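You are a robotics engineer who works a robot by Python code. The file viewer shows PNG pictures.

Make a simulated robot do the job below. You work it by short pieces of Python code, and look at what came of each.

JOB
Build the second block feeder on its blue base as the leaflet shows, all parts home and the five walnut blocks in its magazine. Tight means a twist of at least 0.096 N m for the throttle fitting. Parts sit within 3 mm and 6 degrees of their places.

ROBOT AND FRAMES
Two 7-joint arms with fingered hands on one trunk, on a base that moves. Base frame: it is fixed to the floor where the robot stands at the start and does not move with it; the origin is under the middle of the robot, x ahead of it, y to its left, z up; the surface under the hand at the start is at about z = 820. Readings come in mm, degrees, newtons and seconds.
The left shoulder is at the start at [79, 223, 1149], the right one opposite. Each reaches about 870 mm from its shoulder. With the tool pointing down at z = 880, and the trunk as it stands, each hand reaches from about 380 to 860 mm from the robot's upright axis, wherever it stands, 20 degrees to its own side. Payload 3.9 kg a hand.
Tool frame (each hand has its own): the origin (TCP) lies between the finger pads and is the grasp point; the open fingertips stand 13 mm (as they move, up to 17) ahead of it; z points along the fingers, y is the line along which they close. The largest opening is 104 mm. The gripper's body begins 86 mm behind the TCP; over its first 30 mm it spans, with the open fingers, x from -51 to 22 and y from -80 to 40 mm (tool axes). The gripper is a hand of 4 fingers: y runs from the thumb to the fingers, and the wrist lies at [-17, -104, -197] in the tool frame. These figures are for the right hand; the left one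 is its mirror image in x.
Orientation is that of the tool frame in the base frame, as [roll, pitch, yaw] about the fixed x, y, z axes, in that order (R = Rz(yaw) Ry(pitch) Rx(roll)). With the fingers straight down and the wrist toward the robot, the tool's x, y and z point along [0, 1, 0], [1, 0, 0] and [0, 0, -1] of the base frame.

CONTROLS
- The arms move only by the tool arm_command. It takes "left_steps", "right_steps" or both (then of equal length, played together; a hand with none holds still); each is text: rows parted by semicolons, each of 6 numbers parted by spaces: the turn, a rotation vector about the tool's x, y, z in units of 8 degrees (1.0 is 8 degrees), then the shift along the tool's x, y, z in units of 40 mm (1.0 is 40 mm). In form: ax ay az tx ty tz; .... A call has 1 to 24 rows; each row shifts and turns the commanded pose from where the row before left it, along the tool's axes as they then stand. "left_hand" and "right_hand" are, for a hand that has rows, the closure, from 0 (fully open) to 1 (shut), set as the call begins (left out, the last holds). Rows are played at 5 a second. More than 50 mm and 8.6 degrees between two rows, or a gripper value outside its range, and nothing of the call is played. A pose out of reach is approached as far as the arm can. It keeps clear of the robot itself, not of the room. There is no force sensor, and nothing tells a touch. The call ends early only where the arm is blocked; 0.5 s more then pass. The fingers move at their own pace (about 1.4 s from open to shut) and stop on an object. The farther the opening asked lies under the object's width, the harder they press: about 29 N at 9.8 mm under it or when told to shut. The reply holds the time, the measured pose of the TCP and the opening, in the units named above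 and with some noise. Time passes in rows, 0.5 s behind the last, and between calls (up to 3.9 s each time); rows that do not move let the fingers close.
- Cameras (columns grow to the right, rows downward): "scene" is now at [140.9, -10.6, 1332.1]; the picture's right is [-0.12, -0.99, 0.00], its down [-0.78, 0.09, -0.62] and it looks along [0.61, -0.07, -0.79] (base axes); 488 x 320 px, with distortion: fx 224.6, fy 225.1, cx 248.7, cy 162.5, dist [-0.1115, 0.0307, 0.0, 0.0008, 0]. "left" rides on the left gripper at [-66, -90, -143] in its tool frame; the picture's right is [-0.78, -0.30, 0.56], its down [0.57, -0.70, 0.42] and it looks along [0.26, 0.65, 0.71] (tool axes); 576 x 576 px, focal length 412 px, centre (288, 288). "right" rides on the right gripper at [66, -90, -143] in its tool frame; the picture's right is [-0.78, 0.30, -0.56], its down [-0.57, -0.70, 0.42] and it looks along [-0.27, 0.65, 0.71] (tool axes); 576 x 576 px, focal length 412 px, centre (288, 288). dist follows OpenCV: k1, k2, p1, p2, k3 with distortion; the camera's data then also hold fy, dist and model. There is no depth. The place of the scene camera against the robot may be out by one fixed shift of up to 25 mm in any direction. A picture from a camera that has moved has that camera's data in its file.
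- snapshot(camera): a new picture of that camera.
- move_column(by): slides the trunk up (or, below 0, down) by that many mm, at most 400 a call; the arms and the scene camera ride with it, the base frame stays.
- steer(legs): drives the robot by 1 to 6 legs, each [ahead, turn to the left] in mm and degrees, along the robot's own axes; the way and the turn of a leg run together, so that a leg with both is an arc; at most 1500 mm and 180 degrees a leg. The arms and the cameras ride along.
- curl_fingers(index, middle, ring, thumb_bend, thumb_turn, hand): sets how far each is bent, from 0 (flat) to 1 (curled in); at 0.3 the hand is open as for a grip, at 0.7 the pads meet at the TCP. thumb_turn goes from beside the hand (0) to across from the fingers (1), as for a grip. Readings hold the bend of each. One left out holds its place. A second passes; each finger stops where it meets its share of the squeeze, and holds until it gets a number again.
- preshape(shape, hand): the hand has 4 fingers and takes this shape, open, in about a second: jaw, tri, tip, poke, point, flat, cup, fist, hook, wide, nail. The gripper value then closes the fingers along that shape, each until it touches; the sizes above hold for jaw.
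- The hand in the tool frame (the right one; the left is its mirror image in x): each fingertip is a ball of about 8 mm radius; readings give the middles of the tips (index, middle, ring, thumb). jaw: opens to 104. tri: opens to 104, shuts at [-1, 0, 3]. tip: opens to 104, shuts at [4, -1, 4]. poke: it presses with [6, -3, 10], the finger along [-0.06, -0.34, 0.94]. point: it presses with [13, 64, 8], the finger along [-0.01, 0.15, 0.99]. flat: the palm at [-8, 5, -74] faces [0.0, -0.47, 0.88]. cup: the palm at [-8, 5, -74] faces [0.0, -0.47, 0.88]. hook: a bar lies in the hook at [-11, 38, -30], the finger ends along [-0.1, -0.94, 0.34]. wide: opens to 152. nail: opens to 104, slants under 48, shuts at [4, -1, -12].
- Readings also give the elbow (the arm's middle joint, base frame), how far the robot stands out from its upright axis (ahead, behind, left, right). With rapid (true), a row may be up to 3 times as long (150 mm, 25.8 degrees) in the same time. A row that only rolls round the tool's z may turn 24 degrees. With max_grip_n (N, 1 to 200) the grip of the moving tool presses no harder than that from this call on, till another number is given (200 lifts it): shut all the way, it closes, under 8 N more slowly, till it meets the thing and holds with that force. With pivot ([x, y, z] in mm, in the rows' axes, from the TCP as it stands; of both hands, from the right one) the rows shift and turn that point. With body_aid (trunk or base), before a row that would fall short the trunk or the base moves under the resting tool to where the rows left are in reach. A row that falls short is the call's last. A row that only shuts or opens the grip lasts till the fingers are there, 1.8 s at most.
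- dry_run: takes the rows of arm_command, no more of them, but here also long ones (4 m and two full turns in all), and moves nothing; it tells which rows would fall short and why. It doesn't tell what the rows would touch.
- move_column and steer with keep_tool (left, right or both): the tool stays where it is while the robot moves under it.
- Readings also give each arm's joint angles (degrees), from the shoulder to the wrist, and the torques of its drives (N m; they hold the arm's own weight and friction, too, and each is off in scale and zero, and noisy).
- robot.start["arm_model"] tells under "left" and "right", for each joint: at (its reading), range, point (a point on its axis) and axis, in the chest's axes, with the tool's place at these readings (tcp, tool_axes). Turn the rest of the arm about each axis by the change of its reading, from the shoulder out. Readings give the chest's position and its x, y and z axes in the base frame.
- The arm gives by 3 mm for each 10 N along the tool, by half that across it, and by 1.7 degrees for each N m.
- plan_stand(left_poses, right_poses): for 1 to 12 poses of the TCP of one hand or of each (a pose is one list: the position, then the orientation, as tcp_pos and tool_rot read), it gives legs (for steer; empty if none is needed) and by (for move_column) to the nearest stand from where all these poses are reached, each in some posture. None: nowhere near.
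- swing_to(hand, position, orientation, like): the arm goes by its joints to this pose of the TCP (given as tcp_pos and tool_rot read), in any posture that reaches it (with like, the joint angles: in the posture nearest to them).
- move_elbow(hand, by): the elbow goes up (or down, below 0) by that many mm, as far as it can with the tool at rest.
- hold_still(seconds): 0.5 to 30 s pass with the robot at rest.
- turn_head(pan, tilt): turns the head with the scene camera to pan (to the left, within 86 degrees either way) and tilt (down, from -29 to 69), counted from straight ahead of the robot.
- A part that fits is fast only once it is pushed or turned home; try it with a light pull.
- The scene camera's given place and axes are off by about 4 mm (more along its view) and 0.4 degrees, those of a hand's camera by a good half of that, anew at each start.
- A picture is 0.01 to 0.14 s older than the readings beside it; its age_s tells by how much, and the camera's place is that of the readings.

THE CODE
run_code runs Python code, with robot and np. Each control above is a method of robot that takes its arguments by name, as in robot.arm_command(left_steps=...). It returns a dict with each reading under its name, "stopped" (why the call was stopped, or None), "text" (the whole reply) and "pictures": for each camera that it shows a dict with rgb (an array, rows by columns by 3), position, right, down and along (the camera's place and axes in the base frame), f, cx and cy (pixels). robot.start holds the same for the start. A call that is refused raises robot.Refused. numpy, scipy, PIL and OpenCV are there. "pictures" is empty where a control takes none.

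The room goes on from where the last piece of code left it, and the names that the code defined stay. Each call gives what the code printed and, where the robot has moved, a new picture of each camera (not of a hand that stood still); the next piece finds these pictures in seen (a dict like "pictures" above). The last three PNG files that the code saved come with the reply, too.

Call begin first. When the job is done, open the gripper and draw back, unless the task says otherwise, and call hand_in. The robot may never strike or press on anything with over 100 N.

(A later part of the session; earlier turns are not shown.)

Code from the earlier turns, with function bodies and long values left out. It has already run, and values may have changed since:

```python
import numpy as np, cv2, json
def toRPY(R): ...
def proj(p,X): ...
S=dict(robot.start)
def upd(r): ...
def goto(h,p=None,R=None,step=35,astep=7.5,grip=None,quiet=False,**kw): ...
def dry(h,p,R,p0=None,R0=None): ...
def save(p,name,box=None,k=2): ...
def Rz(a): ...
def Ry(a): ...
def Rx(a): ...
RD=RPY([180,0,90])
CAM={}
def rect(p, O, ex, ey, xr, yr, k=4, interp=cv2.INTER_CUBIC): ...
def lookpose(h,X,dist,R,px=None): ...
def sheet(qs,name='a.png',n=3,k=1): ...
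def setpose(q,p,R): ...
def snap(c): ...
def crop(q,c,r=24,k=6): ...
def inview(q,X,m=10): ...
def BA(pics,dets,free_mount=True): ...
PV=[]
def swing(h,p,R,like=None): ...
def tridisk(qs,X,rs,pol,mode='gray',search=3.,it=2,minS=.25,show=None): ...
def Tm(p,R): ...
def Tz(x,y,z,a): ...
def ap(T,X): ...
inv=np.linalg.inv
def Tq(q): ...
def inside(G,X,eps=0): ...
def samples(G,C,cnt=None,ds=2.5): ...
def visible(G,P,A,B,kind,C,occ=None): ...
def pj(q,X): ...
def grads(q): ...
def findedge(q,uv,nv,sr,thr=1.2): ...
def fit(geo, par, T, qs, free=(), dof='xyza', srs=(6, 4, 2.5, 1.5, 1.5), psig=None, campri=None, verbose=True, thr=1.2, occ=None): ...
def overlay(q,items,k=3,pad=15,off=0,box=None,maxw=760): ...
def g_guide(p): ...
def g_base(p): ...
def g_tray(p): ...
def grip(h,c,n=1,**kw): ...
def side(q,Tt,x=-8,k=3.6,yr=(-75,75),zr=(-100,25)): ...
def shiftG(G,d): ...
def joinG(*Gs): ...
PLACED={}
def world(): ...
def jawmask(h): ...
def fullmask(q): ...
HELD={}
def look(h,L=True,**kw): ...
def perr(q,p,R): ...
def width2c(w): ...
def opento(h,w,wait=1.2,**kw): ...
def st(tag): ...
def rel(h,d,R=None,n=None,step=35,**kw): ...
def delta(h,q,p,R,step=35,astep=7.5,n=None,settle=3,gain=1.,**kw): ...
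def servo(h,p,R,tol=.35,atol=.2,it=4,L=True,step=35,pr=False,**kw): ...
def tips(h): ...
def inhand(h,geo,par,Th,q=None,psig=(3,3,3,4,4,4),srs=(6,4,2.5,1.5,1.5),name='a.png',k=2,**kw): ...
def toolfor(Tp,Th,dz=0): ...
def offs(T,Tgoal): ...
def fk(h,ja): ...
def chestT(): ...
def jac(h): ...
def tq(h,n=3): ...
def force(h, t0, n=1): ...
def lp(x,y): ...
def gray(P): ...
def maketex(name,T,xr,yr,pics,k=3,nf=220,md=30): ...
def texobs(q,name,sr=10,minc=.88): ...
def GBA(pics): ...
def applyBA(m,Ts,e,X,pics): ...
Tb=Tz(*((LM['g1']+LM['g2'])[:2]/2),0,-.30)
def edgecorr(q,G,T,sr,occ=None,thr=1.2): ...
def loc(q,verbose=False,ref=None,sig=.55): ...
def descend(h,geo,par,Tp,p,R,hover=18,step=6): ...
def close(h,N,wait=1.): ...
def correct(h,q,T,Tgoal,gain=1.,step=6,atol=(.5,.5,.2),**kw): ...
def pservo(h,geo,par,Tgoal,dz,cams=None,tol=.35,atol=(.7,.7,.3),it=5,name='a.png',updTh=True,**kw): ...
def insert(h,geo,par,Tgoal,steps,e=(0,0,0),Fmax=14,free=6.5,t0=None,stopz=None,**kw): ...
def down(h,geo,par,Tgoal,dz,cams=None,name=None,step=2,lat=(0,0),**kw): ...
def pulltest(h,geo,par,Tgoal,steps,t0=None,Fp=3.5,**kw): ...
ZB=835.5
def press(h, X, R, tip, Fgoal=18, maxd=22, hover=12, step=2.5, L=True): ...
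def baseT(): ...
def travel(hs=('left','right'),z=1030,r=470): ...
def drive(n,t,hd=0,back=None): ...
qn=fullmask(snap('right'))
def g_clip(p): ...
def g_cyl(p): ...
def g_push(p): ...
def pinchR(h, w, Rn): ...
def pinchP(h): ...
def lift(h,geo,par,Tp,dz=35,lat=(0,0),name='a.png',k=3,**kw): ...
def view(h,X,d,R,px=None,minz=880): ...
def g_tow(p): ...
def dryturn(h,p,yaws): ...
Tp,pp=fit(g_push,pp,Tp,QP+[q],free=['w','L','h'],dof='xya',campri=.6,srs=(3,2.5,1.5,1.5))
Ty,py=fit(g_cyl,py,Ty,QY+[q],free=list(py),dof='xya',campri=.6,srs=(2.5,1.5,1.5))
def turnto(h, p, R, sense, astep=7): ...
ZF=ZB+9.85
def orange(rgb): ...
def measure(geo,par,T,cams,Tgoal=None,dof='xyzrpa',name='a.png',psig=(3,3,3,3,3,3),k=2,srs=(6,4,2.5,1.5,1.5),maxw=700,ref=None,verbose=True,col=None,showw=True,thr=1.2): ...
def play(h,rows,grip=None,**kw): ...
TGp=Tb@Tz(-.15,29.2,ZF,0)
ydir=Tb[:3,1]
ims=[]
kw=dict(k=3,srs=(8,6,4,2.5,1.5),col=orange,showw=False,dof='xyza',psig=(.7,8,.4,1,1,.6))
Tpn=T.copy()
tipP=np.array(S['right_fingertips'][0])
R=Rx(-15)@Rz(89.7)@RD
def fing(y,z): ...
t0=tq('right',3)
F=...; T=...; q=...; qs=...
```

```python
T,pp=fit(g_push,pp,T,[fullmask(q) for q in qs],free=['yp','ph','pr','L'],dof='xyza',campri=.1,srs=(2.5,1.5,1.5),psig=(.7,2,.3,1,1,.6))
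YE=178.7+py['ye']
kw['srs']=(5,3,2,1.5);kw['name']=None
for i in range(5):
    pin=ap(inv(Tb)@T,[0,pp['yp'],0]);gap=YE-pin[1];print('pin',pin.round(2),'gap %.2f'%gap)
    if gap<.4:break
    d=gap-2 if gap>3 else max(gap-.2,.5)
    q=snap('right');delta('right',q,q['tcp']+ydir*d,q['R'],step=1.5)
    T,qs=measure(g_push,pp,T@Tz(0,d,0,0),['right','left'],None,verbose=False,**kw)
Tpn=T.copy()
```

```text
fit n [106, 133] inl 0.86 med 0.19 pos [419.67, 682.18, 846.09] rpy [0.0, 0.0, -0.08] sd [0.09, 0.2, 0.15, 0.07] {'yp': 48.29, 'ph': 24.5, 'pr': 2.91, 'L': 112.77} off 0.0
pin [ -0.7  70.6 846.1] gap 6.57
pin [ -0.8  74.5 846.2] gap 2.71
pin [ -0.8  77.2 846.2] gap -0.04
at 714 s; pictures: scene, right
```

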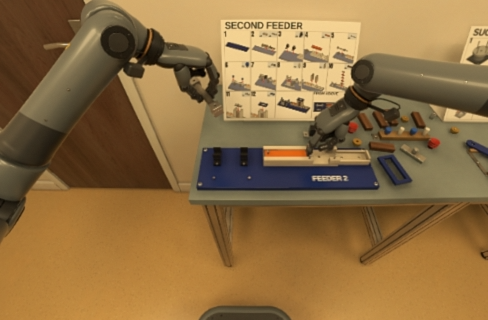

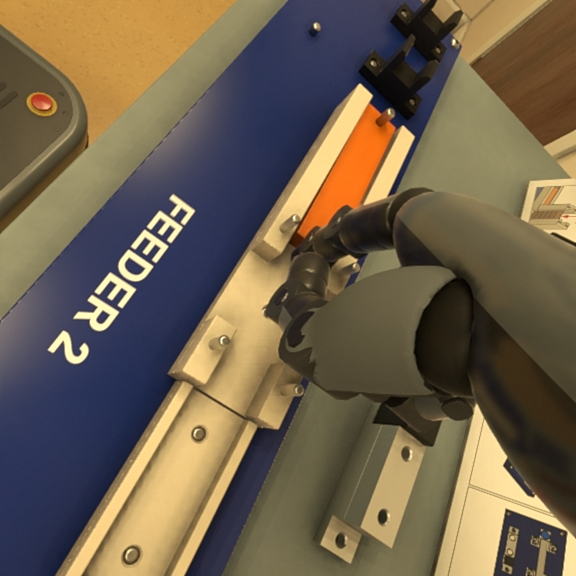

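```python
rel('right',-ydir*5,step=3);rel('right',[0,-5,60],step=10)
d=inv(Tb)@Tpn;PLACED['pusher']=shiftG(g_push(pp),d[:3,3])
goto('right',[400,560,960],Rz(55)@RD)
upd(robot.preshape(shape='fist',hand='right'))
TGy=Tb@Tz(-.2,178.7,ZB+15.6,0)
inhand('left',g_cyl,py,HELD['left'][1],name=None,psig=(1,1,1,1,3,1))
p,R=toolfor(TGy,HELD['left'][1],110);print(p,toRPY(R))
goto('left',[420,880,1000])
turnto('left',p,R,-1)
Rv=Rz(50)@Ry(-8)@RD
pv=lookpose('right',[420,770,870],270,Rv,(150,300));print(pv,dry('right',pv,Rv)[:60]);goto('right',pv,Rv)
p,R=toolfor(TGy,HELD['left'][1],32);goto('left',p,R,step=15)
q=snap('left');T,qs=measure(g_cyl,py,Tq(q)@HELD['left'][1],['left','right'],TGy,k=3,showw=False)
```

```text
right at [400.6 561.5 961. ] err [0.6 1.5 1. ] ang 0.2 w 0.1
fit n [154] inl 0.82 med 0.20 pos [461.9, 887.14, 1005.18] rpy [0.18, 10.24, 121.81] sd [0.2, 0.18, 0.28, 0.29, 0.18, 0.13] {} 
 in hand [-1.23, 1.17, 13.37] change [-0.32, -0.7, 0.12] [0.25, 0.12, 1.06]
[421.9 837.2 974.5] [-179.8    0.1  -92.2]
left at [ 420.5  879.4 1000.2] err [ 0.5 -0.6  0.2] ang 0.0 w 10.1
left turned -122 [2.1 1.1 0.6] [0.2 0.3 0.3] [87.7, 28.3, -68.1, 65.9, 121.1, -115.5, -118.3]
[428.6 685.2 955.4] every row is in reach
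right fingertips at the last pose, as 
right at [430.7 684.3 953.1] err [ 2.  -0.9 -2.3] ang 0.4 w 0.1
left at [422.8 836.  895.2] err [ 0.9 -1.2 -1.3] ang 0.4 w 10.1
fit n [149, 184] inl 0.71 med 0.35 pos [422.06, 836.81, 883.06] rpy [0.48, -1.4, -1.13] sd [0.19, 0.16, 0.23, 0.09, 0.36, 0.06] {} off 0.1
 off goal [1.25, -1.7, 31.96] [0.47, -1.41, -0.83] cam shifts [[-0.6, -0.5, 0.1], [-0.9, -0.2, -1.1]]
at 729 s; pictures: scene, right, left, a.png
```

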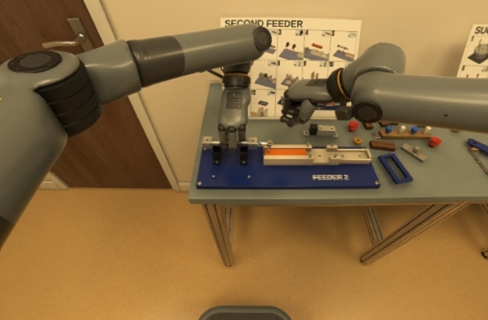

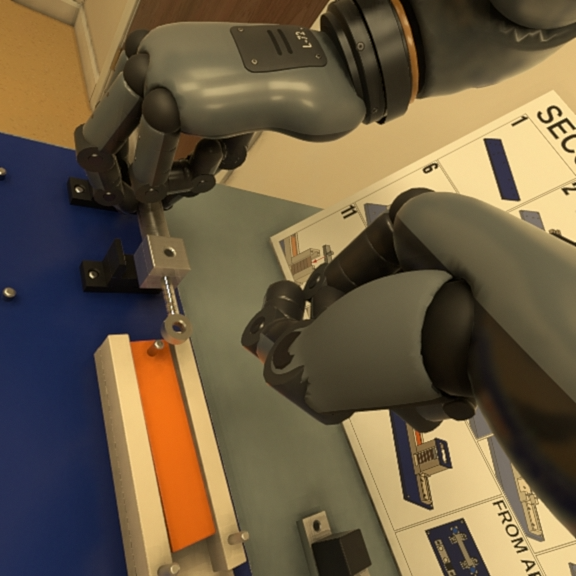

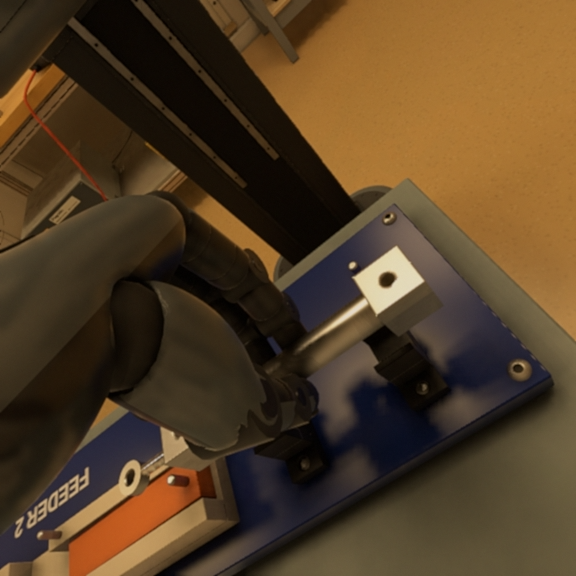

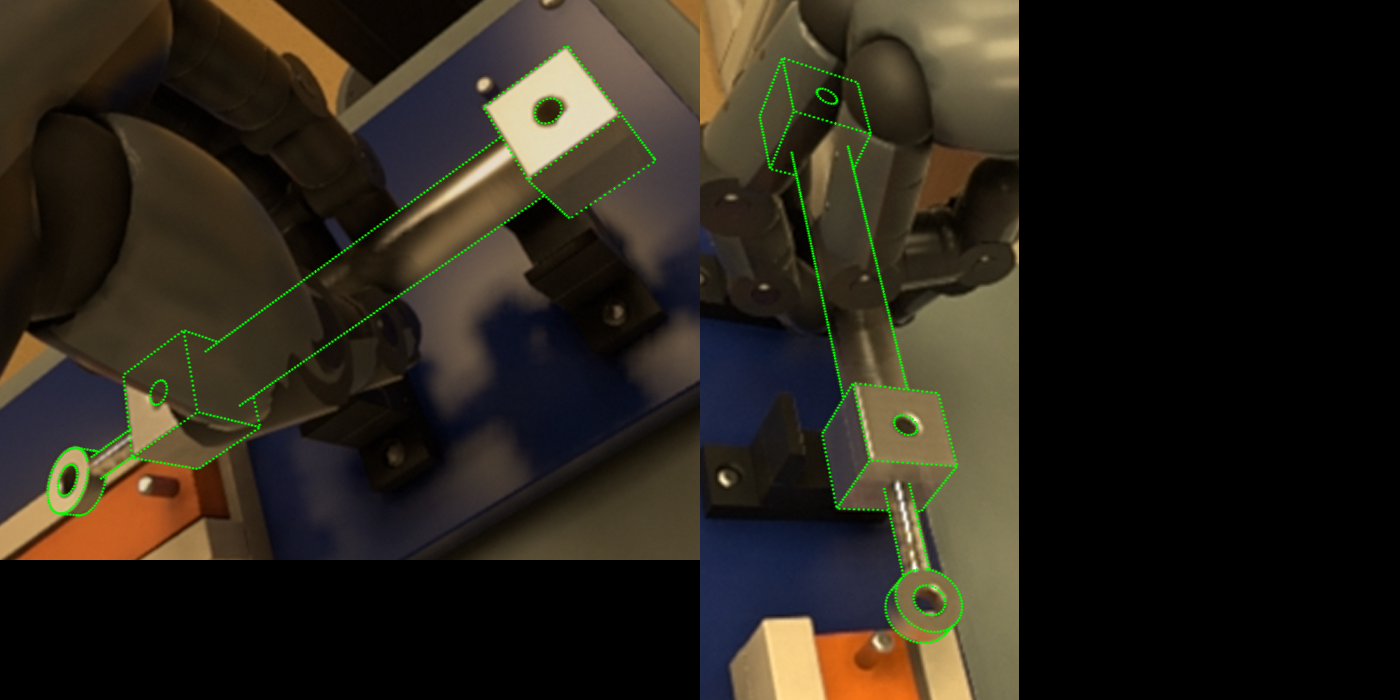

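```python
setpose(qs[0],qs[0]['tcp']+fit.off[0],qs[0]['R']);HELD['left']=(g_cyl(py),inv(Tq(qs[0]))@T)
TGy=Tb@Tz(-.3,178.7,ZB+15.6,-.15)
kw=dict(srs=(4,2.5,1.5),showw=False,psig=(1.5,1.5,1.5,1,1.5,1))
T,qs=pservo('left',g_cyl,py,TGy,21.5,name=None,atol=(.5,1.5,.25),it=6,tol=.35,**kw)
e,a=offs(T,TGy)
if abs(e[:2]).max()<.7: T,e,a=insert('left',g_cyl,py,TGy,[3,3,3,3],e=e,Fmax=4,free=10,**kw)
```

```text
part 0 [1.27, -1.7, 10.39] [0.44, -1.38, -0.63]
 part 1 [-0.1, 1.34, 0.34] [0.06, -0.95, -0.24]
 part 2 [0.49, 1.11, -0.14] [0.17, -1.69, 0.28]
 part 3 [-0.23, -0.03, 0.72] [0.22, -0.57, -0.25]
 part 4 [-0.34, 0.12, -0.37] [-0.16, 0.21, 0.62]
 part 5 [0.45, 0.6, 0.01] [-0.18, 0.26, 0.14]
 part 6 [-0.44, -0.55, 0.41] [-0.28, 0.42, 0.13]
 down 3 off [0.2, 0.4, 18.2] [-0.6, 1.0, 0.7] slip [-0.0, 0.1, -0.2] z 882.4   F [0.1 0.4 0.3]
 down 3 off [0.1, 0.3, 15.1] [-0.2, 1.3, 1.2] slip [-0.1, 0.1, -0.0] z 879.4   F [-0.3 -0.1  0.5]
 down 3 off [-0.3, -0.4, 12.6] [-0.2, 1.0, 0.5] slip [-0.0, -0.1, 0.1] z 876.8   F [-0.3 -0.4  0.1]
 down 3 off [0.6, -0.2, 10.2] [-0.3, 0.6, 0.0] slip [0.4, -0.1, 0.4] z 873.9   F [-0.1 -0.1 -0.2]
at 742 s; pictures: scene, left
```

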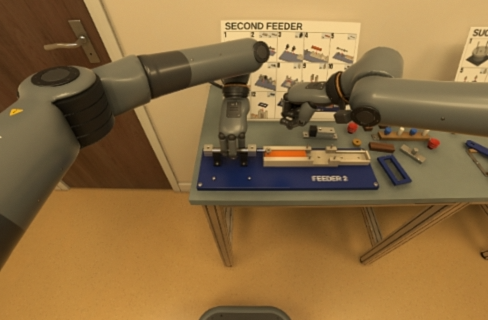

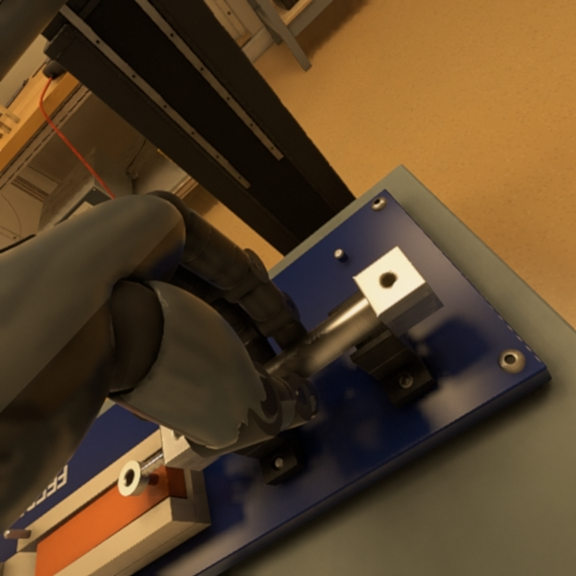

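```python
T,e,a=insert('left',g_cyl,py,TGy,[2,3,3,3,3,3,3],e=(1.2,0,10),Fmax=12,free=11,t0=insert.t0,name='a.png',k=3,**kw)
```

```text
down 2 off [-0.7, -0.0, 8.1] [0.1, 0.8, 0.1] slip [-0.0, 0.1, 0.0] z 871.7   F [-0.3  0.1 -0.2]
 down 3 off [-0.5, -0.3, 5.3] [1.0, 1.1, 0.3] slip [-0.1, 0.2, 0.0] z 869.0   F [-0.8 -0.7 -1.5]
 down 3 off [-0.2, -0.3, 3.1] [0.6, 1.0, 0.1] slip [0.2, -0.1, -0.0] z 866.8   F [-3.4 -0.7 -2.2]
 down 3 off [-0.1, -0.4, 0.2] [-0.2, 0.3, 0.1] slip [0.0, -0.1, 0.0] z 863.9   F [-2.8 -1.  -3.6]
 down 3 off [0.6, 0.1, 0.7] [-0.1, -1.0, 0.1] slip [0.1, 0.1, 0.6] z 863.7   F [-1.9 -2.3 -8.7]
 down 3 off [-0.6, -0.2, -8.7] [-0.9, 0.0, 0.7] slip [-1.8, -0.4, 0.1] z 854.3   F [-4.4  0.5  3.1]
 down 3 off [0.3, -0.4, -11.0] [-2.0, 0.4, 0.1] slip [0.5, 0.0, 0.5] z 851.4   F [-5.  -0.8  2. ]
at 754 s; pictures: scene, left, a.png
```

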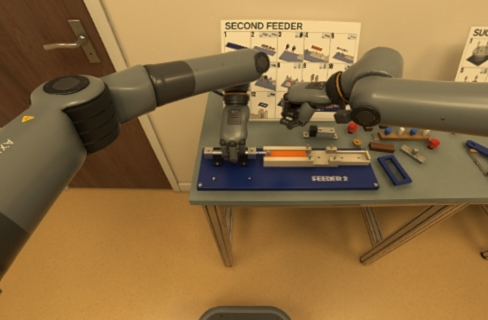

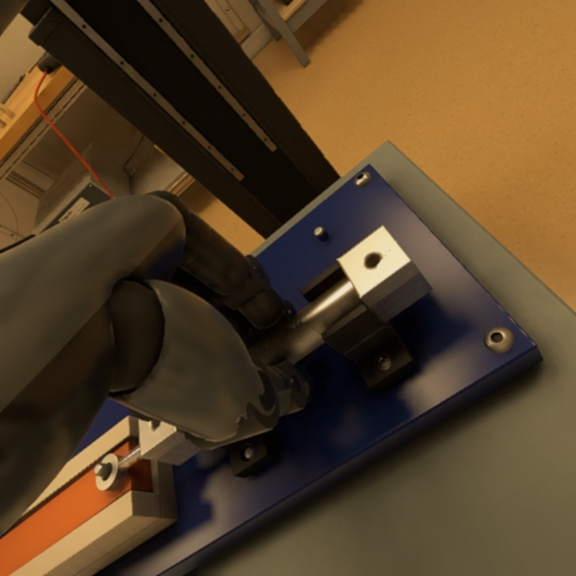

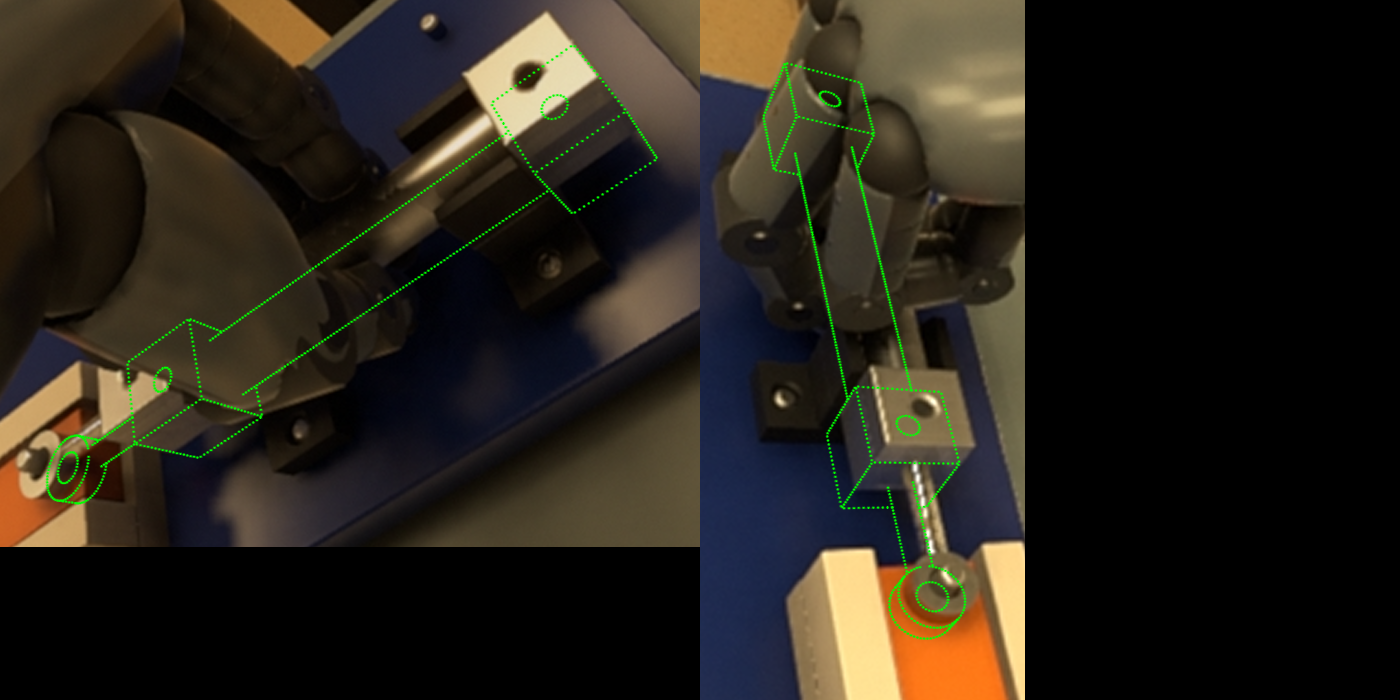

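```python
opento('left',36,max_grip_n=200);HELD.pop('left')
rel('left',[0,0,13],step=4)
q=look('left');print(q['tcp'])
T,qs=measure(g_cyl,py,TGy,['left','right'],TGy,k=3,showw=False,name=None)
# grip again at the barrel's widest and pull lightly
t0=tq('left',3);close('left',18)
q=look('left');HELD['left']=(g_cyl(py),inv(Tq(q))@T);insert.t0=t0
T,e,a=pulltest('left',g_cyl,py,TGy,[0,1.5,1.5,1.5,1.5],**kw)
```

```text
[421.  837.  866.5]
fit n [158, 170] inl 0.74 med 0.35 pos [421.57, 838.66, 852.1] rpy [0.1, -1.17, -0.43] sd [0.19, 0.16, 0.23, 0.1, 0.3, 0.06] {} off 0.1
 off goal [0.85, 0.15, 1.0] [0.1, -1.17, 0.02] cam shifts [[-0.3, -0.4, 0.6], [-1.3, 0.6, -0.4]]
left w 10.8 [[-7.6, 12.7, 3.0], [11.3, 12.5, 3.9], [29.7, -5.6, -64.1], [0.5, -14.5, 2.5]] [0.67, 0.67, 1.0, 0.65, 1.0]
 down 0 off [0.6, 0.1, 0.5] [-0.3, -1.1, 0.3] slip [-0.3, -0.0, -0.4] z 865.6   F [ 1.3 -2.4  2.7]
 down -1.5 off [0.6, 0.0, 0.5] [-0.3, -1.2, 0.3] slip [0.0, -0.1, -0.3] z 865.8   F [ 2.1 -0.2  5.2]
at 765 s; pictures: scene, left
```

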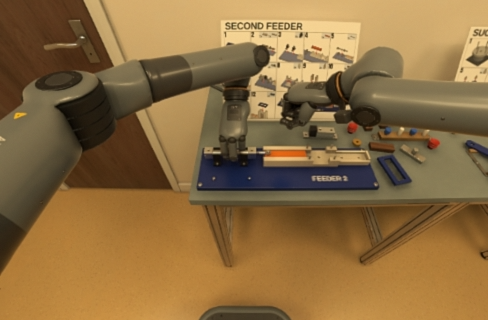

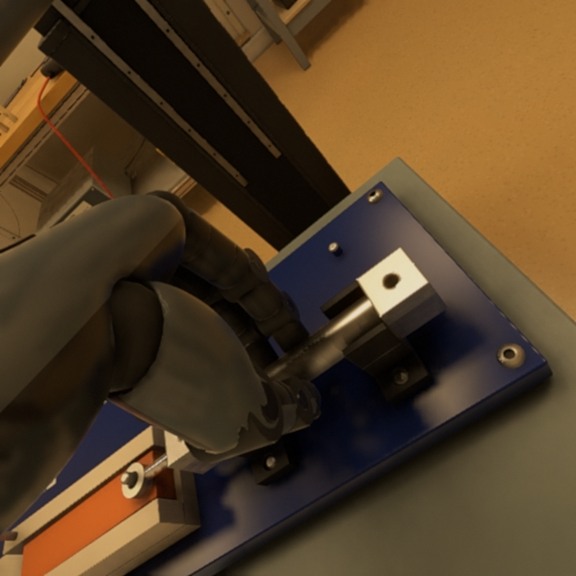

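```python
rel('left',[0,0,-2]);opento('left',38,max_grip_n=200);HELD.pop('left')
rel('left',[0,0,110],step=12)
QZ=[look('right')]
goto('right',[400,560,980],Rz(30)@RD)
turnto('left',[400,900,990],RD,+1)
upd(robot.preshape(shape='fist',hand='left'))
for a in [([420,835,870],230,Rz(10)@Ry(22)@RD),([420,850,870],240,Rz(-60)@Ry(0)@RD)]:
    q=view('left',*a,px=(430,290),minz=905)
    if q: QZ.append(loc(q))
Ty2,py2=fit(g_cyl,py,TGy,QZ,free=['h','w','d','rp','ye'],dof='xyzrpa',campri=.1,srs=(3,2,1.5,1.5));print(offs(Ty2,TGy))
for sgn in(1,-1): print(tridisk(QZ,ap(Ty2,[0,sgn*58,22]),[2.6,2.8,3.,3.2],-1,search=1.5),ap(Ty2,[0,sgn*py2['d']/2,py2['h']]))
sheet([crop(QZ[1],proj(QZ[1],ap(Ty2,[0,y,20]))[0],36,6) for y in(58,-58,-101)],n=3)
```

```text
right at [399.5 562.1 981.3] err [-0.5  2.1  1.3] ang 0.3 w 0.1
left turned 182 [ 0.3 -1.1  0.1] [ 0.1 -0.1 -0.4] [103.5, 73.8, -102.3, 136.7, 57.1, -65.1, 95.3]
fit n [282, 164, 279] inl 0.76 med 0.35 pos [421.24, 838.46, 851.81] rpy [-0.1, -0.34, -0.36] sd [0.1, 0.09, 0.22, 0.1, 0.24, 0.04] {'h': 21.91, 'w': 22.53, 'd': 115.96, 'rp': 2.74, 'ye': -101.45} off 0.0
(array([ 0.5, -0.1,  0.7]), array([-0.1, -0.3,  0.1]))
(array([422.1, 896.9, 872.8]), [0.57, 1.3, 0.79], [(2.6, 0.76), (3.0, 0.45), (3.0, 0.93)]) [421.5 896.5 873.6]
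(array([420.7, 780.5, 873.1]), [0.15, 0.29, 0.15], [(2.6, 0.88), (3.2, 0.92), (2.6, 0.89)]) [420.7 780.5 873.8]
at 784 s; pictures: scene, right, left, a.png
```

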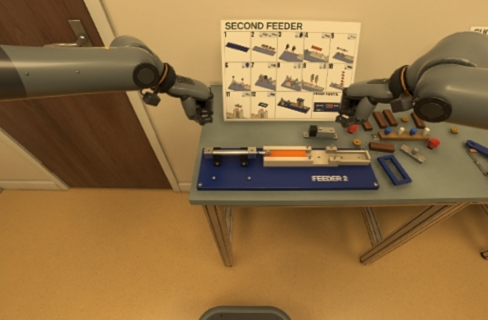

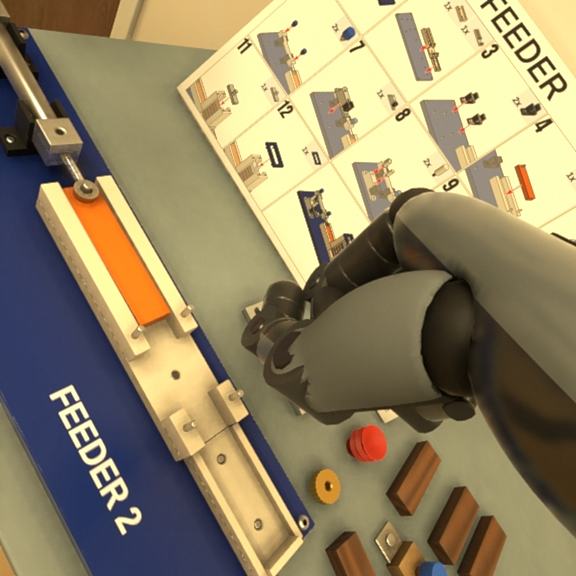

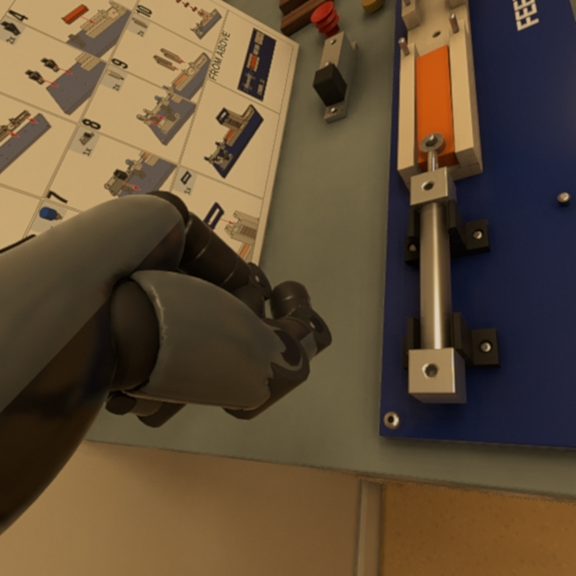

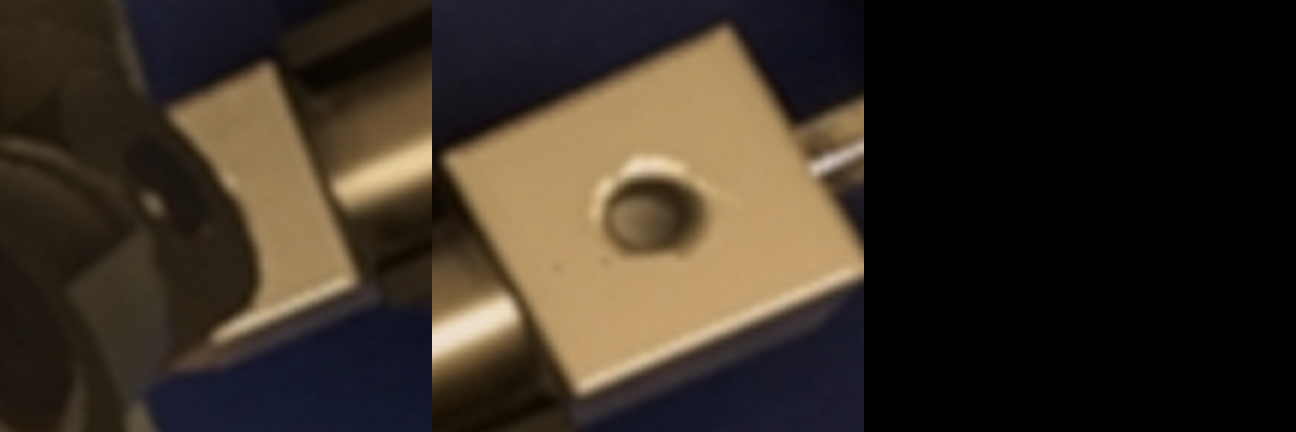

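```python
py.update(w=22.4);Tyn=Ty2.copy();d=inv(Tb)@Ty2
PLACED['cyl']=shiftG(g_cyl(py),d[:3,3]-[0,0,.1])
PORT=[ap(Ty2,[0,58,21.9]),ap(Ty2,[0,-58,21.9])]
travel(z=1030);drive(-100,500)
FV=[]
for a in [([525,300,850],230,Rz(0)@Ry(-25)@RD),([525,290,850],240,Rz(60)@Ry(-25)@RD),([525,290,850],230,Rz(-20)@Ry(15)@RD)]:
    q=view('right',*a,px=(140,290),minz=900)
    if q: FV.append(q);print(q['tcp'])
sheet([crop(q,proj(q,[525,322,850])[0],80,3) for q in FV],n=3)
```

```text
base [-94.2 493.3   2.2] [516.0, 235.0, 507.0, 518.0]
skip [475.1 230.9 890.3] every row is in reach
right fingertips at the last pose, as now bent (base frame): [[503.0, 63.0, 938.0], [495.0, 46.0, 
skip [555.9 205.1 895.9] every row is in reach
right fingertips at the last pose, as now bent (base frame): [[566.0, -19.0, 944.0], [577.0, -35.0
[489.7 229.1 913.3]
at 803 s; pictures: scene, right, left, a.png
```

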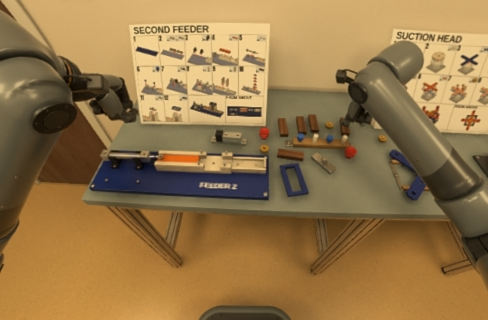

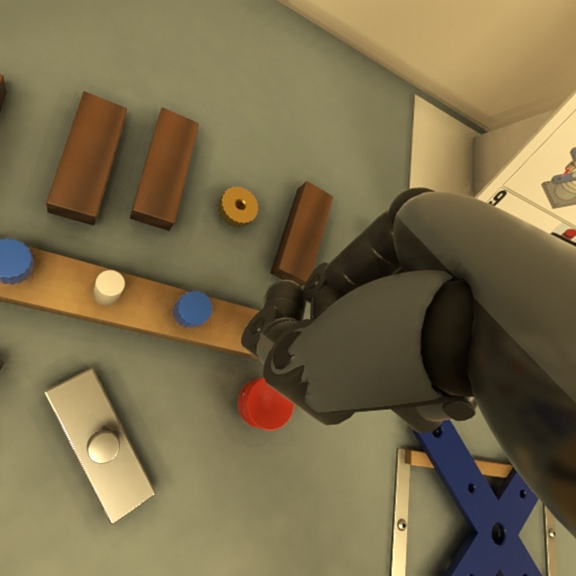

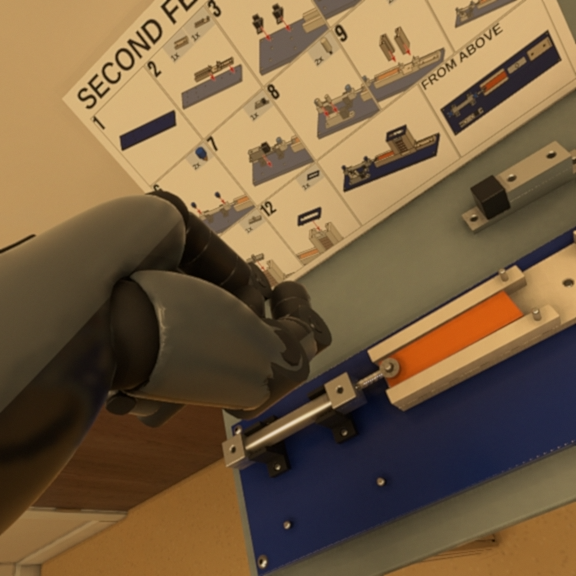

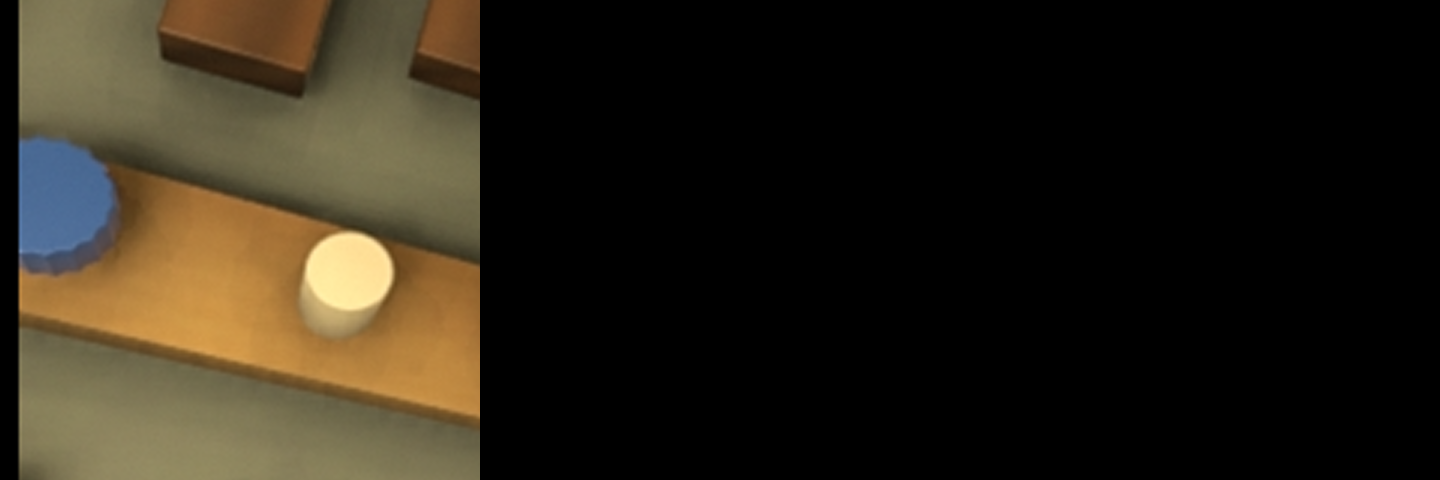

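```python
q=view('right',[525,322,850],240,Rz(-10)@Ry(-25)@RD,px=(170,300),minz=885)
if q: FV.append(q);print(q['tcp'])
rel('right',[0,0,60])
for q in (PV[0],PV[1],PV[3],PV[4],PV[5]):
    if 'p0' in q: setpose(q,q['p0'],q['R0'])
FQ=FV+[PV[0],PV[1],PV[3],PV[4],PV[5],qn]
def g_thr(p): return dict(cyl=[(2,0,0,-p['hk'],0,p['rk'])])   # z=0 at the top
def g_sil(p): return dict(cyl=[(2,0,0,-p['hk'],0,p['rk'])])
FIT={}
for nm,t,par in(('th1',345,dict(hk=16,rk=9.5)),('si1',301,dict(hk=24,rk=6.5)),('th2',256,dict(hk=16,rk=9.5)),('si2',211,dict(hk=24,rk=6.5))):
    T,par=fit(g_thr,par,Tz(524,t,858 if nm[0]=='t' else 862,0),FQ,free=['hk','rk'],dof='xyz',campri=.5,srs=(12,8,6,4,2.5,1.5));FIT[nm]=(T,par)
A=[crop(FV[-1],proj(FV[-1],[525,322,850])[0],70,5)]
for q in FQ[0:2]: A.append(overlay(q,[(g_thr(p_),T) for T,p_ in FIT.values()],k=2))
sheet(A,n=3)
```

```text
[456.7 279.9 890.6]
fit n [36, 61, 62, 0, 0, 13, 19, 0] inl 0.85 med 0.23 pos [522.94, 348.2, 855.8] rpy [0.0, 0.0, 0.0] sd [0.32, 0.23, 0.57] {'hk': 12.96, 'rk': 9.22} off 0.7
fit n [60, 58, 0, 57, 0, 33, 58, 33] inl 0.87 med 0.19 pos [522.88, 304.3, 859.57] rpy [0.0, 0.0, 0.0] sd [0.26, 0.21, 0.5] {'hk': 24.75, 'rk': 6.49} off 0.9
fit n [60, 0, 0, 61, 61, 59, 60, 41] inl 0.91 med 0.19 pos [522.73, 260.17, 855.18] rpy [0.0, 0.0, 0.0] sd [0.27, 0.24, 0.56] {'hk': 13.09, 'rk': 9.22} off 0.9
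fit n [0, 0, 0, 61, 59, 30, 38, 0] inl 0.84 med 0.18 pos [522.43, 216.06, 859.79] rpy [0.0, 0.0, 0.0] sd [0.35, 0.34, 0.58] {'hk': 24.82, 'rk': 6.44} off 0.7
at 806 s; pictures: scene, right
```

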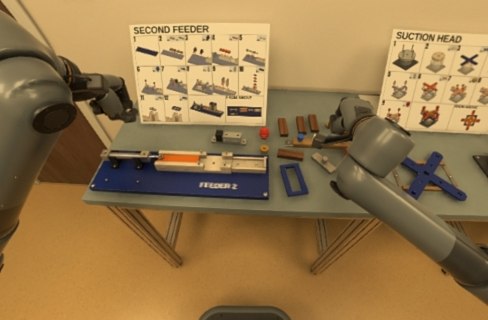

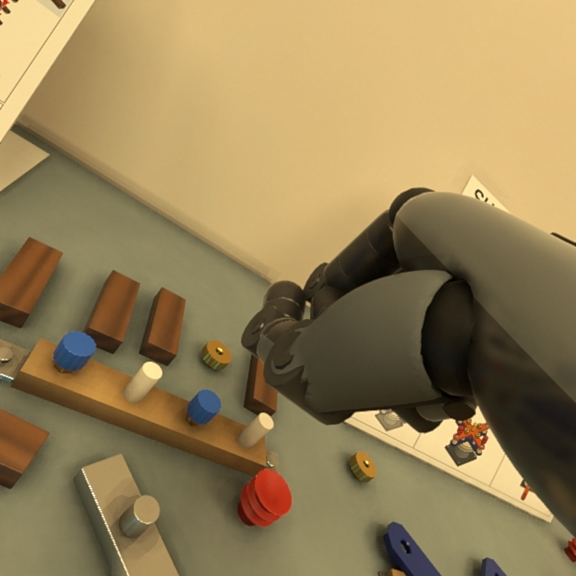

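```python
print([x.shape for x in A])
q=FV[-1]
im=np.hstack([side(q,Tm([523,t,835],Rz(90)@RD@Rz(0)),x=0,k=1) if False else rect(q,[522.9,t,835],[0,-1,0],[0,0,1],(-15,15),(-12,33),12) for t in(348.2,304.3)])
for z in range(-10,31,5): cv2.line(im,(0,int((33-z)*12)),(12,int((33-z)*12)),(0,255,255));cv2.putText(im,str(835+z),(14,int((33-z)*12)+4),0,.4,(0,255,255))
save(im,'b.png',k=1)
```

```text
[(700, 700, 3), (266, 592, 3), (342, 516, 3)]
at 806 s; pictures: b.png
```

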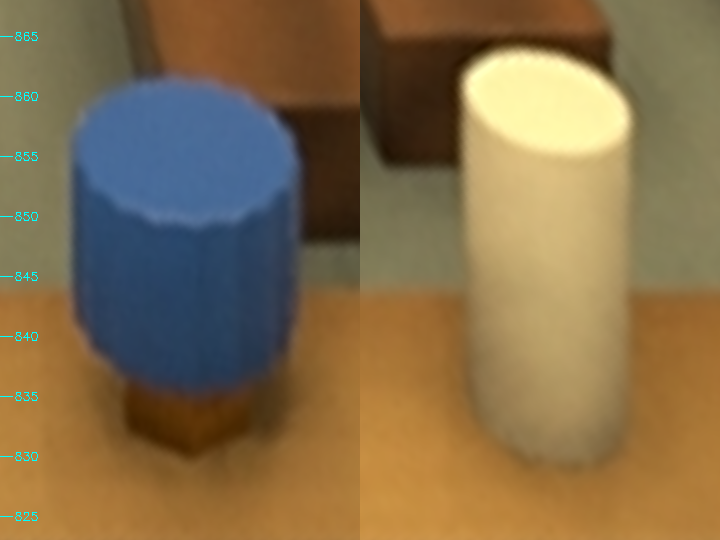

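```python
goto('right',[420,180,1030],Rz(10)@RD)
pk=dict(hk=13.3,rk=9.2)
Tk=FIT['th1'][0].copy();Tk[2,3]=855.5
upd(robot.preshape(shape='tri',hand='left'));opento('left',34,wait=1.5)
R=RD.copy();KN=np.array([1.5,-1.5,3.6])
p=ap(Tk,[0,0,-6.5])-R@KN
goto('left',[470,400,980],R);goto('left',p+[0,0,45],R,step=25)
q=look('left',L=False);Tk,_=fit(g_thr,pk,Tk,FQ+[q],dof='xyz',campri=.5,srs=(3,2,1.5))
p=ap(Tk,[0,0,-6.5])-R@KN
def descend2(h,ref,p,R,hover=18,step=6):
    q=servo(h,p+[0,0,hover],R,tol=.5,atol=.5,it=3,step=10,ref=ref,sig=.6)
    t0=tq(h,1);delta(h,q,p,R,step=step);q=look(h,ref=ref,sig=.6);print(' at',(q['tcp']-p).round(1),'F',force(h,t0));return q
def holder(skip=()): return (joinG(*[shiftG(g_thr(p_),T[:3,3]) for n_,(T,p_) in FIT.items() if n_ not in skip]),np.eye(4))
q=descend2('left',holder(),p,R)
close('left',14);t0=tq('left',2)
rel('left',[0,0,5],step=2);print(force('left',t0,2));rel('left',[0,0,30],step=5);tips('left')
q=snap('left');save(q,'b.png',box=(200,290,400,490),k=3)
```

```text
right at [ 419.5  180.  1029.9] err [-0.5  0.  -0.1] ang 0.3 w 0.1
left at [469.1 399.5 978.6] err [-0.9 -0.5 -1.4] ang 0.1 w 32.5
left at [524.6 345.2 899.1] err [ 0.2 -1.5  1.5] ang 0.4 w 32.5
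fit n [37, 62, 62, 0, 0, 14, 19, 0, 40] inl 0.85 med 0.26 pos [523.14, 348.21, 855.76] rpy [0.0, 0.0, 0.0] sd [0.28, 0.21, 0.5] {} off 0.7
 servo end 3 [524.5, 347.4, 870.7] [-0.14, 0.69, -0.2] [-0.23, -0.18, 0.03]
 at [ 0.1 -0.7  0.3] F [ 0.4 -0.1 -0.8]
left w 8.5 [[-8.0, 13.4, 4.2], [11.3, 15.4, 3.7], [30.0, -7.6, -62.0], [0.0, -12.9, 3.7]] [0.66, 0.65, 1.0, 0.68, 1.0]
[-1.5  0.3  0.7]
left w 8.5 [[-8.0, 13.4, 4.2], [11.3, 15.4, 3.7], [30.2, -5.1, -64.0], [0.0, -12.9, 3.7]] [0.66, 0.65, 1.0, 0.68, 1.0]
at 826 s; pictures: scene, right, left, b.png
```

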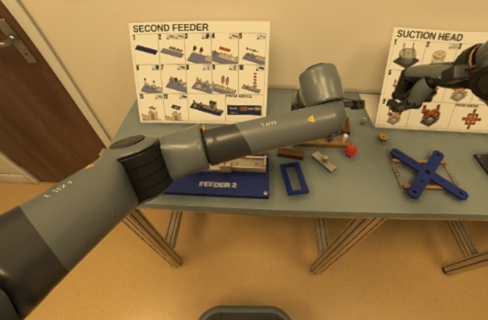

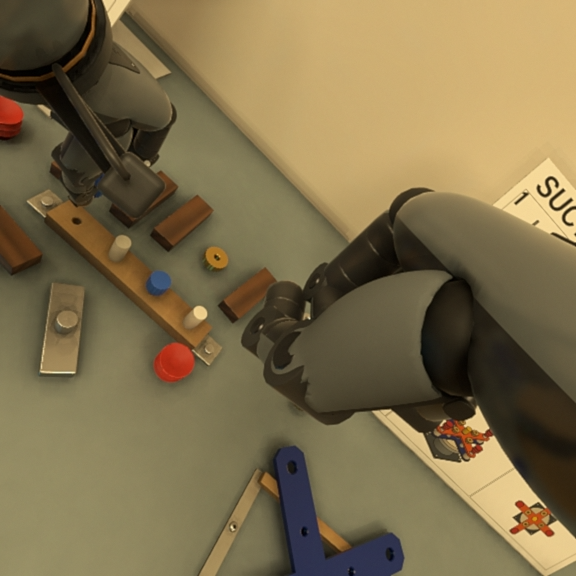

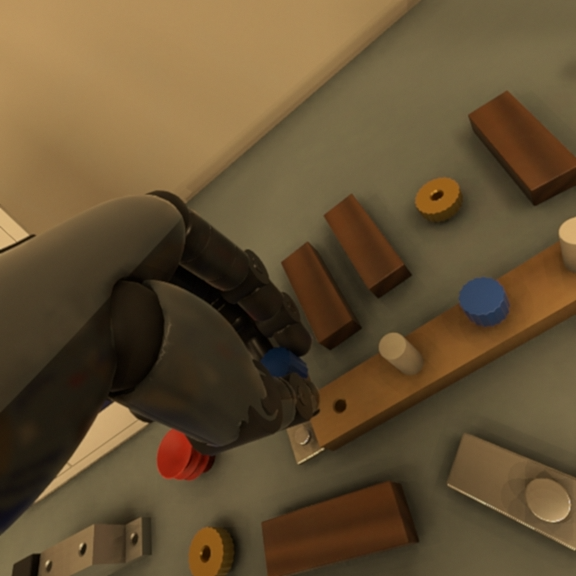

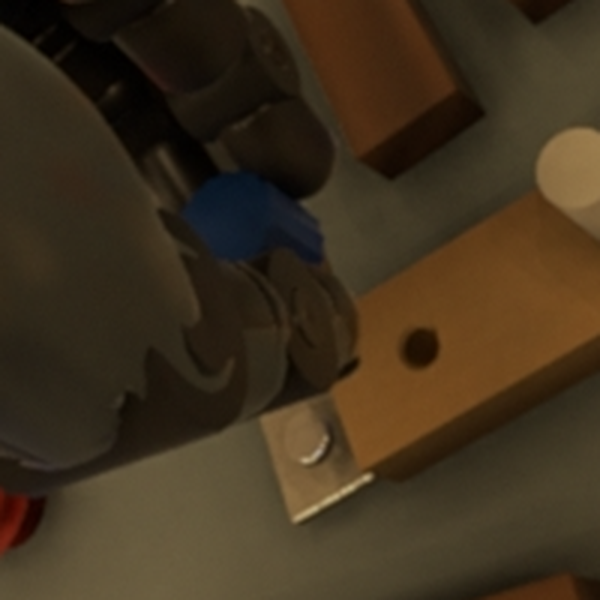

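```python
Thk=Tm(KN+[0,0,-6.5],RD.T)
rel('left',[0,0,60]);goto('left',[430,700,960],RD)
PT_=PORT[0]
goto('left',PT_+[0,0,55]-RD@Thk[:3,3],RD)
goto('right',[400,450,1000],Rz(60)@RD)
Rv=Rz(62)@Ry(-27)@RD
pv=lookpose('right',PT_+[0,0,20],300,Rv,(140,290));print(pv,pv+Rv@CAM['right'][0],dry('right',pv,Rv)[:200])
```

```text
left at [431.  698.4 959. ] err [ 1.  -1.6 -1. ] ang 0.3 w 8.7
left at [424.6 898.8 926.3] err [1.6 3.8 0.6] ang 0.3 w 8.7
right at [ 399.1  450.5 1000.8] err [-0.9  0.5  0.8] ang 0.2 w 0.1
[431.3 766.4 969.8] [ 305.4  671.8 1055. ] every row is in reach
right fingertips at the last pose, as now bent (base frame): [[650.0, 549.0, 1019.0], [661.0, 533.0, 1018.0], [670.0, 515.0, 1021.0], [669.0, 582.0, 994.0]]
at 834 s; pictures: scene, right, left
```

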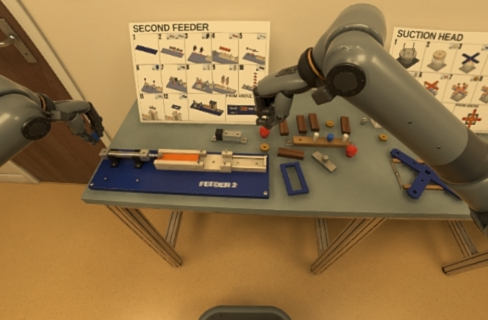

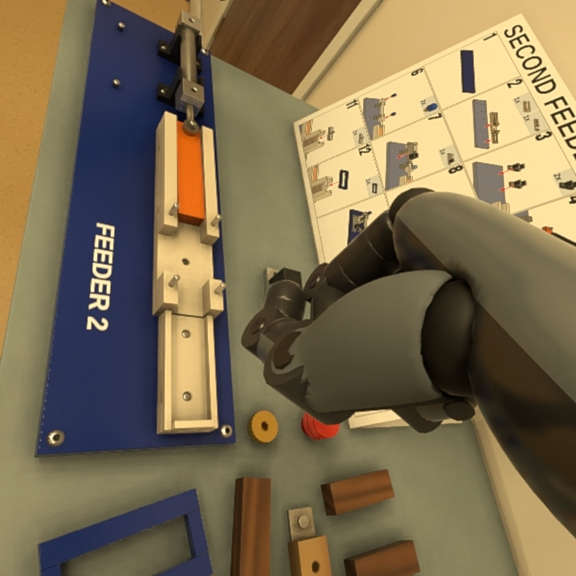

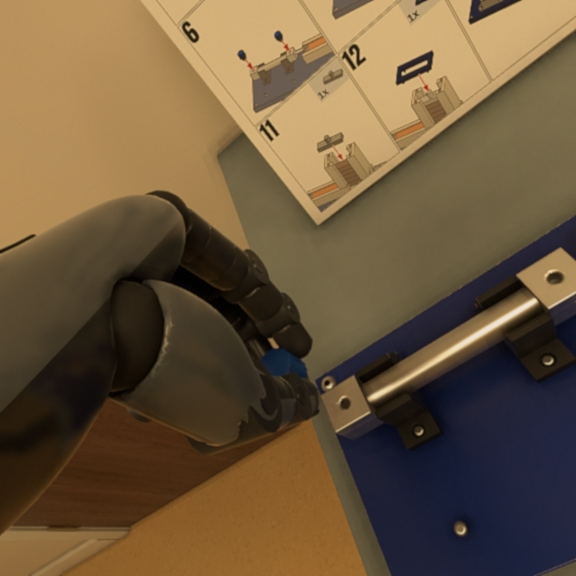

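```python
Rv=Rz(62)@Ry(-45)@RD
pv=lookpose('right',PT_+[0,0,20],290,Rv,(140,290));print(pv,pv+Rv@CAM['right'][0],dry('right',pv,Rv)[:200])
goto('right',pv,Rv);print(S['right_elbow'])
qr=look('right',verbose=True);ql=look('left',verbose=True)
def vrect(q,X,w=16,zr=(-12,60),k=9):
    d=np.array(X)-q['position'];d[2]=0;d/=np.linalg.norm(d);ex=np.cross(d,[0,0,1])
    im=rect(q,X,ex,[0,0,1],(-w,w),zr,k).copy()
    for z in range(int(np.ceil(zr[0]/5))*5,int(zr[1]),5):
        v=int((zr[1]-z)*k);cv2.line(im,(0,v),(8,v),(0,255,255));cv2.putText(im,str(z),(10,v+4),0,.35,(0,255,255));cv2.circle(im,(int(w*k),v),1,(0,255,255),-1)
    return im
save(vrect(qr,PT_,w=25),'a.png',k=1)
```

```text
[427.3 759.  929.5] [292.3 647.3 966.5] every row is in reach
right fingertips at the last pose, as now bent (base frame): [[634.0, 535.0, 967.0], [645.0, 519.0, 965.0], [654.0, 501.0, 966.0], [657.0, 572.0, 955.0]]
right at [429.5 760.5 929.9] err [2.2 1.5 0.4] ang 0.3 w 0.1
[244.0, 210.5, 907.9]
 loc [30, 0, 0] 463 med 0.25 [-0.66, -0.67, 0.09, -0.05, 0.03, -0.02] [0.08, 0.1, 0.08]
 loc [27, 0, 1] 403 med 0.30 [0.58, 0.18, 0.6, -0.02, 0.0, 0.07] [0.06, 0.08, 0.14]
at 836 s; pictures: scene, right, a.png
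```

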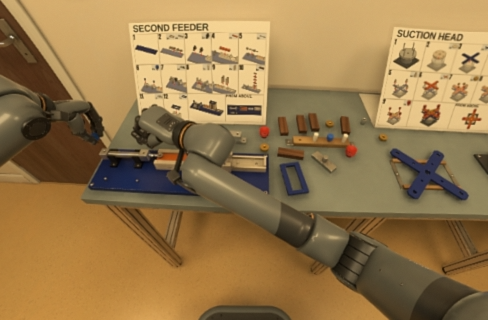

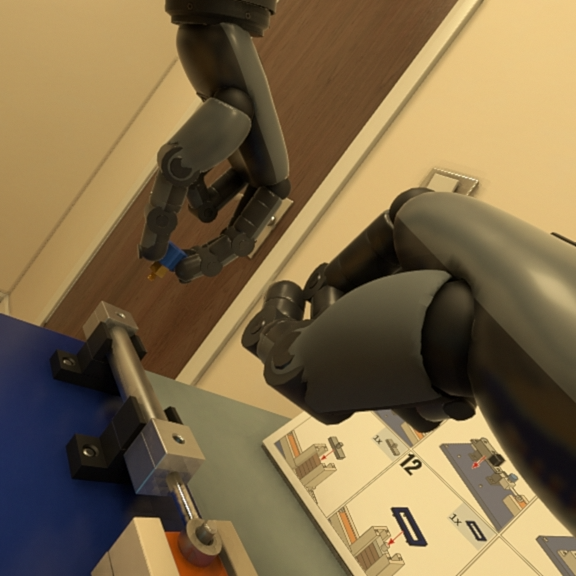

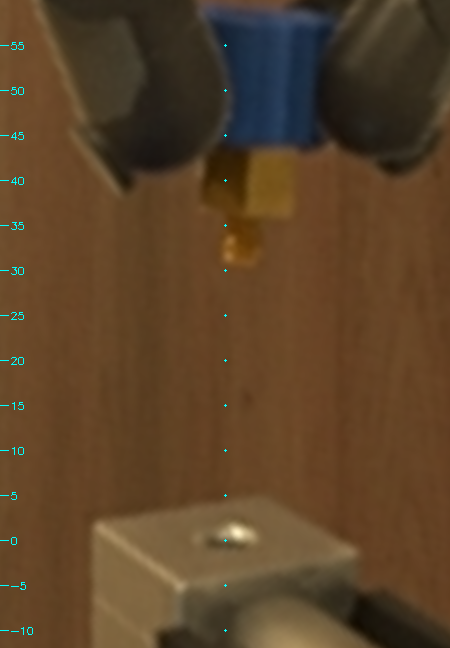

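```python
def totool(q,qh):
    Ti=inv(Tq(qh));o=dict(q);o['position']=ap(Ti,q['position'])
    for k_ in('right','down','along'): o[k_]=Ti[:3,:3]@q[k_]
    return o
def g_thr2(p): return dict(cyl=[(2,0,0,-p['hk'],0,p['rk']),(2,0,0,-p['hh'],-p['hk']+1,p['rh']),(2,0,0,-p['hs'],-p['hh']+1,p['rs'])])
pk=dict(hk=14,rk=9.2,hh=22,rh=4.9,hs=27.3,rs=2.3)
def thrcol(rgb):
    f=rgb.astype(float)+3;return (f[...,2]>f[...,0]*1.25)|((f[...,1]/f[...,2]>2.9)&(f[...,0]>45))
def cmask(q,col): q['mask']=(cv2.dilate(col(q['rgb']).astype(np.uint8),np.ones((5,5),np.uint8))>0)*255;return q
def spinviews(h,X,Th,yaws,col,first=None):
    o='right' if h=='left' else 'left';V=[]
    if first: V.append(first)
    for y in yaws:
        R=Rz(y)@RD;goto(h,np.array(X)-R@Th[:3,3],R,quiet=True);upd(robot.hold_still(seconds=.5))
        V.append((look(o),look(h)))
    qs=[totool(cmask(dict(a),col),b) for a,b in V]+[totool(cmask(dict(V[0][1]),col),V[0][1])]
    return V,qs
V,qs=spinviews('left',PT_+[0,0,55],Thk,[45,-45,-90],thrcol,(qr,ql))
Thk2,pk=fit(g_thr2,pk,Thk,qs,free=['hh','hs','rs','rh','hk'],dof='xyzrp',campri=.2,srs=(6,4,2.5,1.5,1.5))
print('stem tip in tool',ap(Thk2,[0,0,-pk['hs']]),'axis',(Thk2[:3,2]*57.3).round(1),fit.off.round(1).tolist())
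sheet([overlay(q,[(g_thr2(pk),Thk2)],k=6,pad=6,off=o) for q,o in zip(qs,fit.off)],n=5)
```

```text
fit n [30, 15, 28, 11, 16] inl 0.64 med 0.36 pos [2.5, 2.51, -3.9] rpy [-177.51, -8.71, 89.73] sd [0.21, 0.29, 0.19, 0.85, 0.54] {'hh': 21.2, 'hs': 27.3, 'rs': 0.01, 'rh': 2.91, 'hk': 13.04} off 0.1
stem tip in tool [ 3.7 -1.6 23.1] axis [ -2.4   8.7 -56.6] [[-0.0, 0.0, -0.1], [0.0, -0.0, -0.0], [-0.0, 0.0, 0.1], [-0.0, -0.0, -0.0], [-0.0, -0.0, 0.0]]
at 844 s; pictures: scene, left, a.png
```

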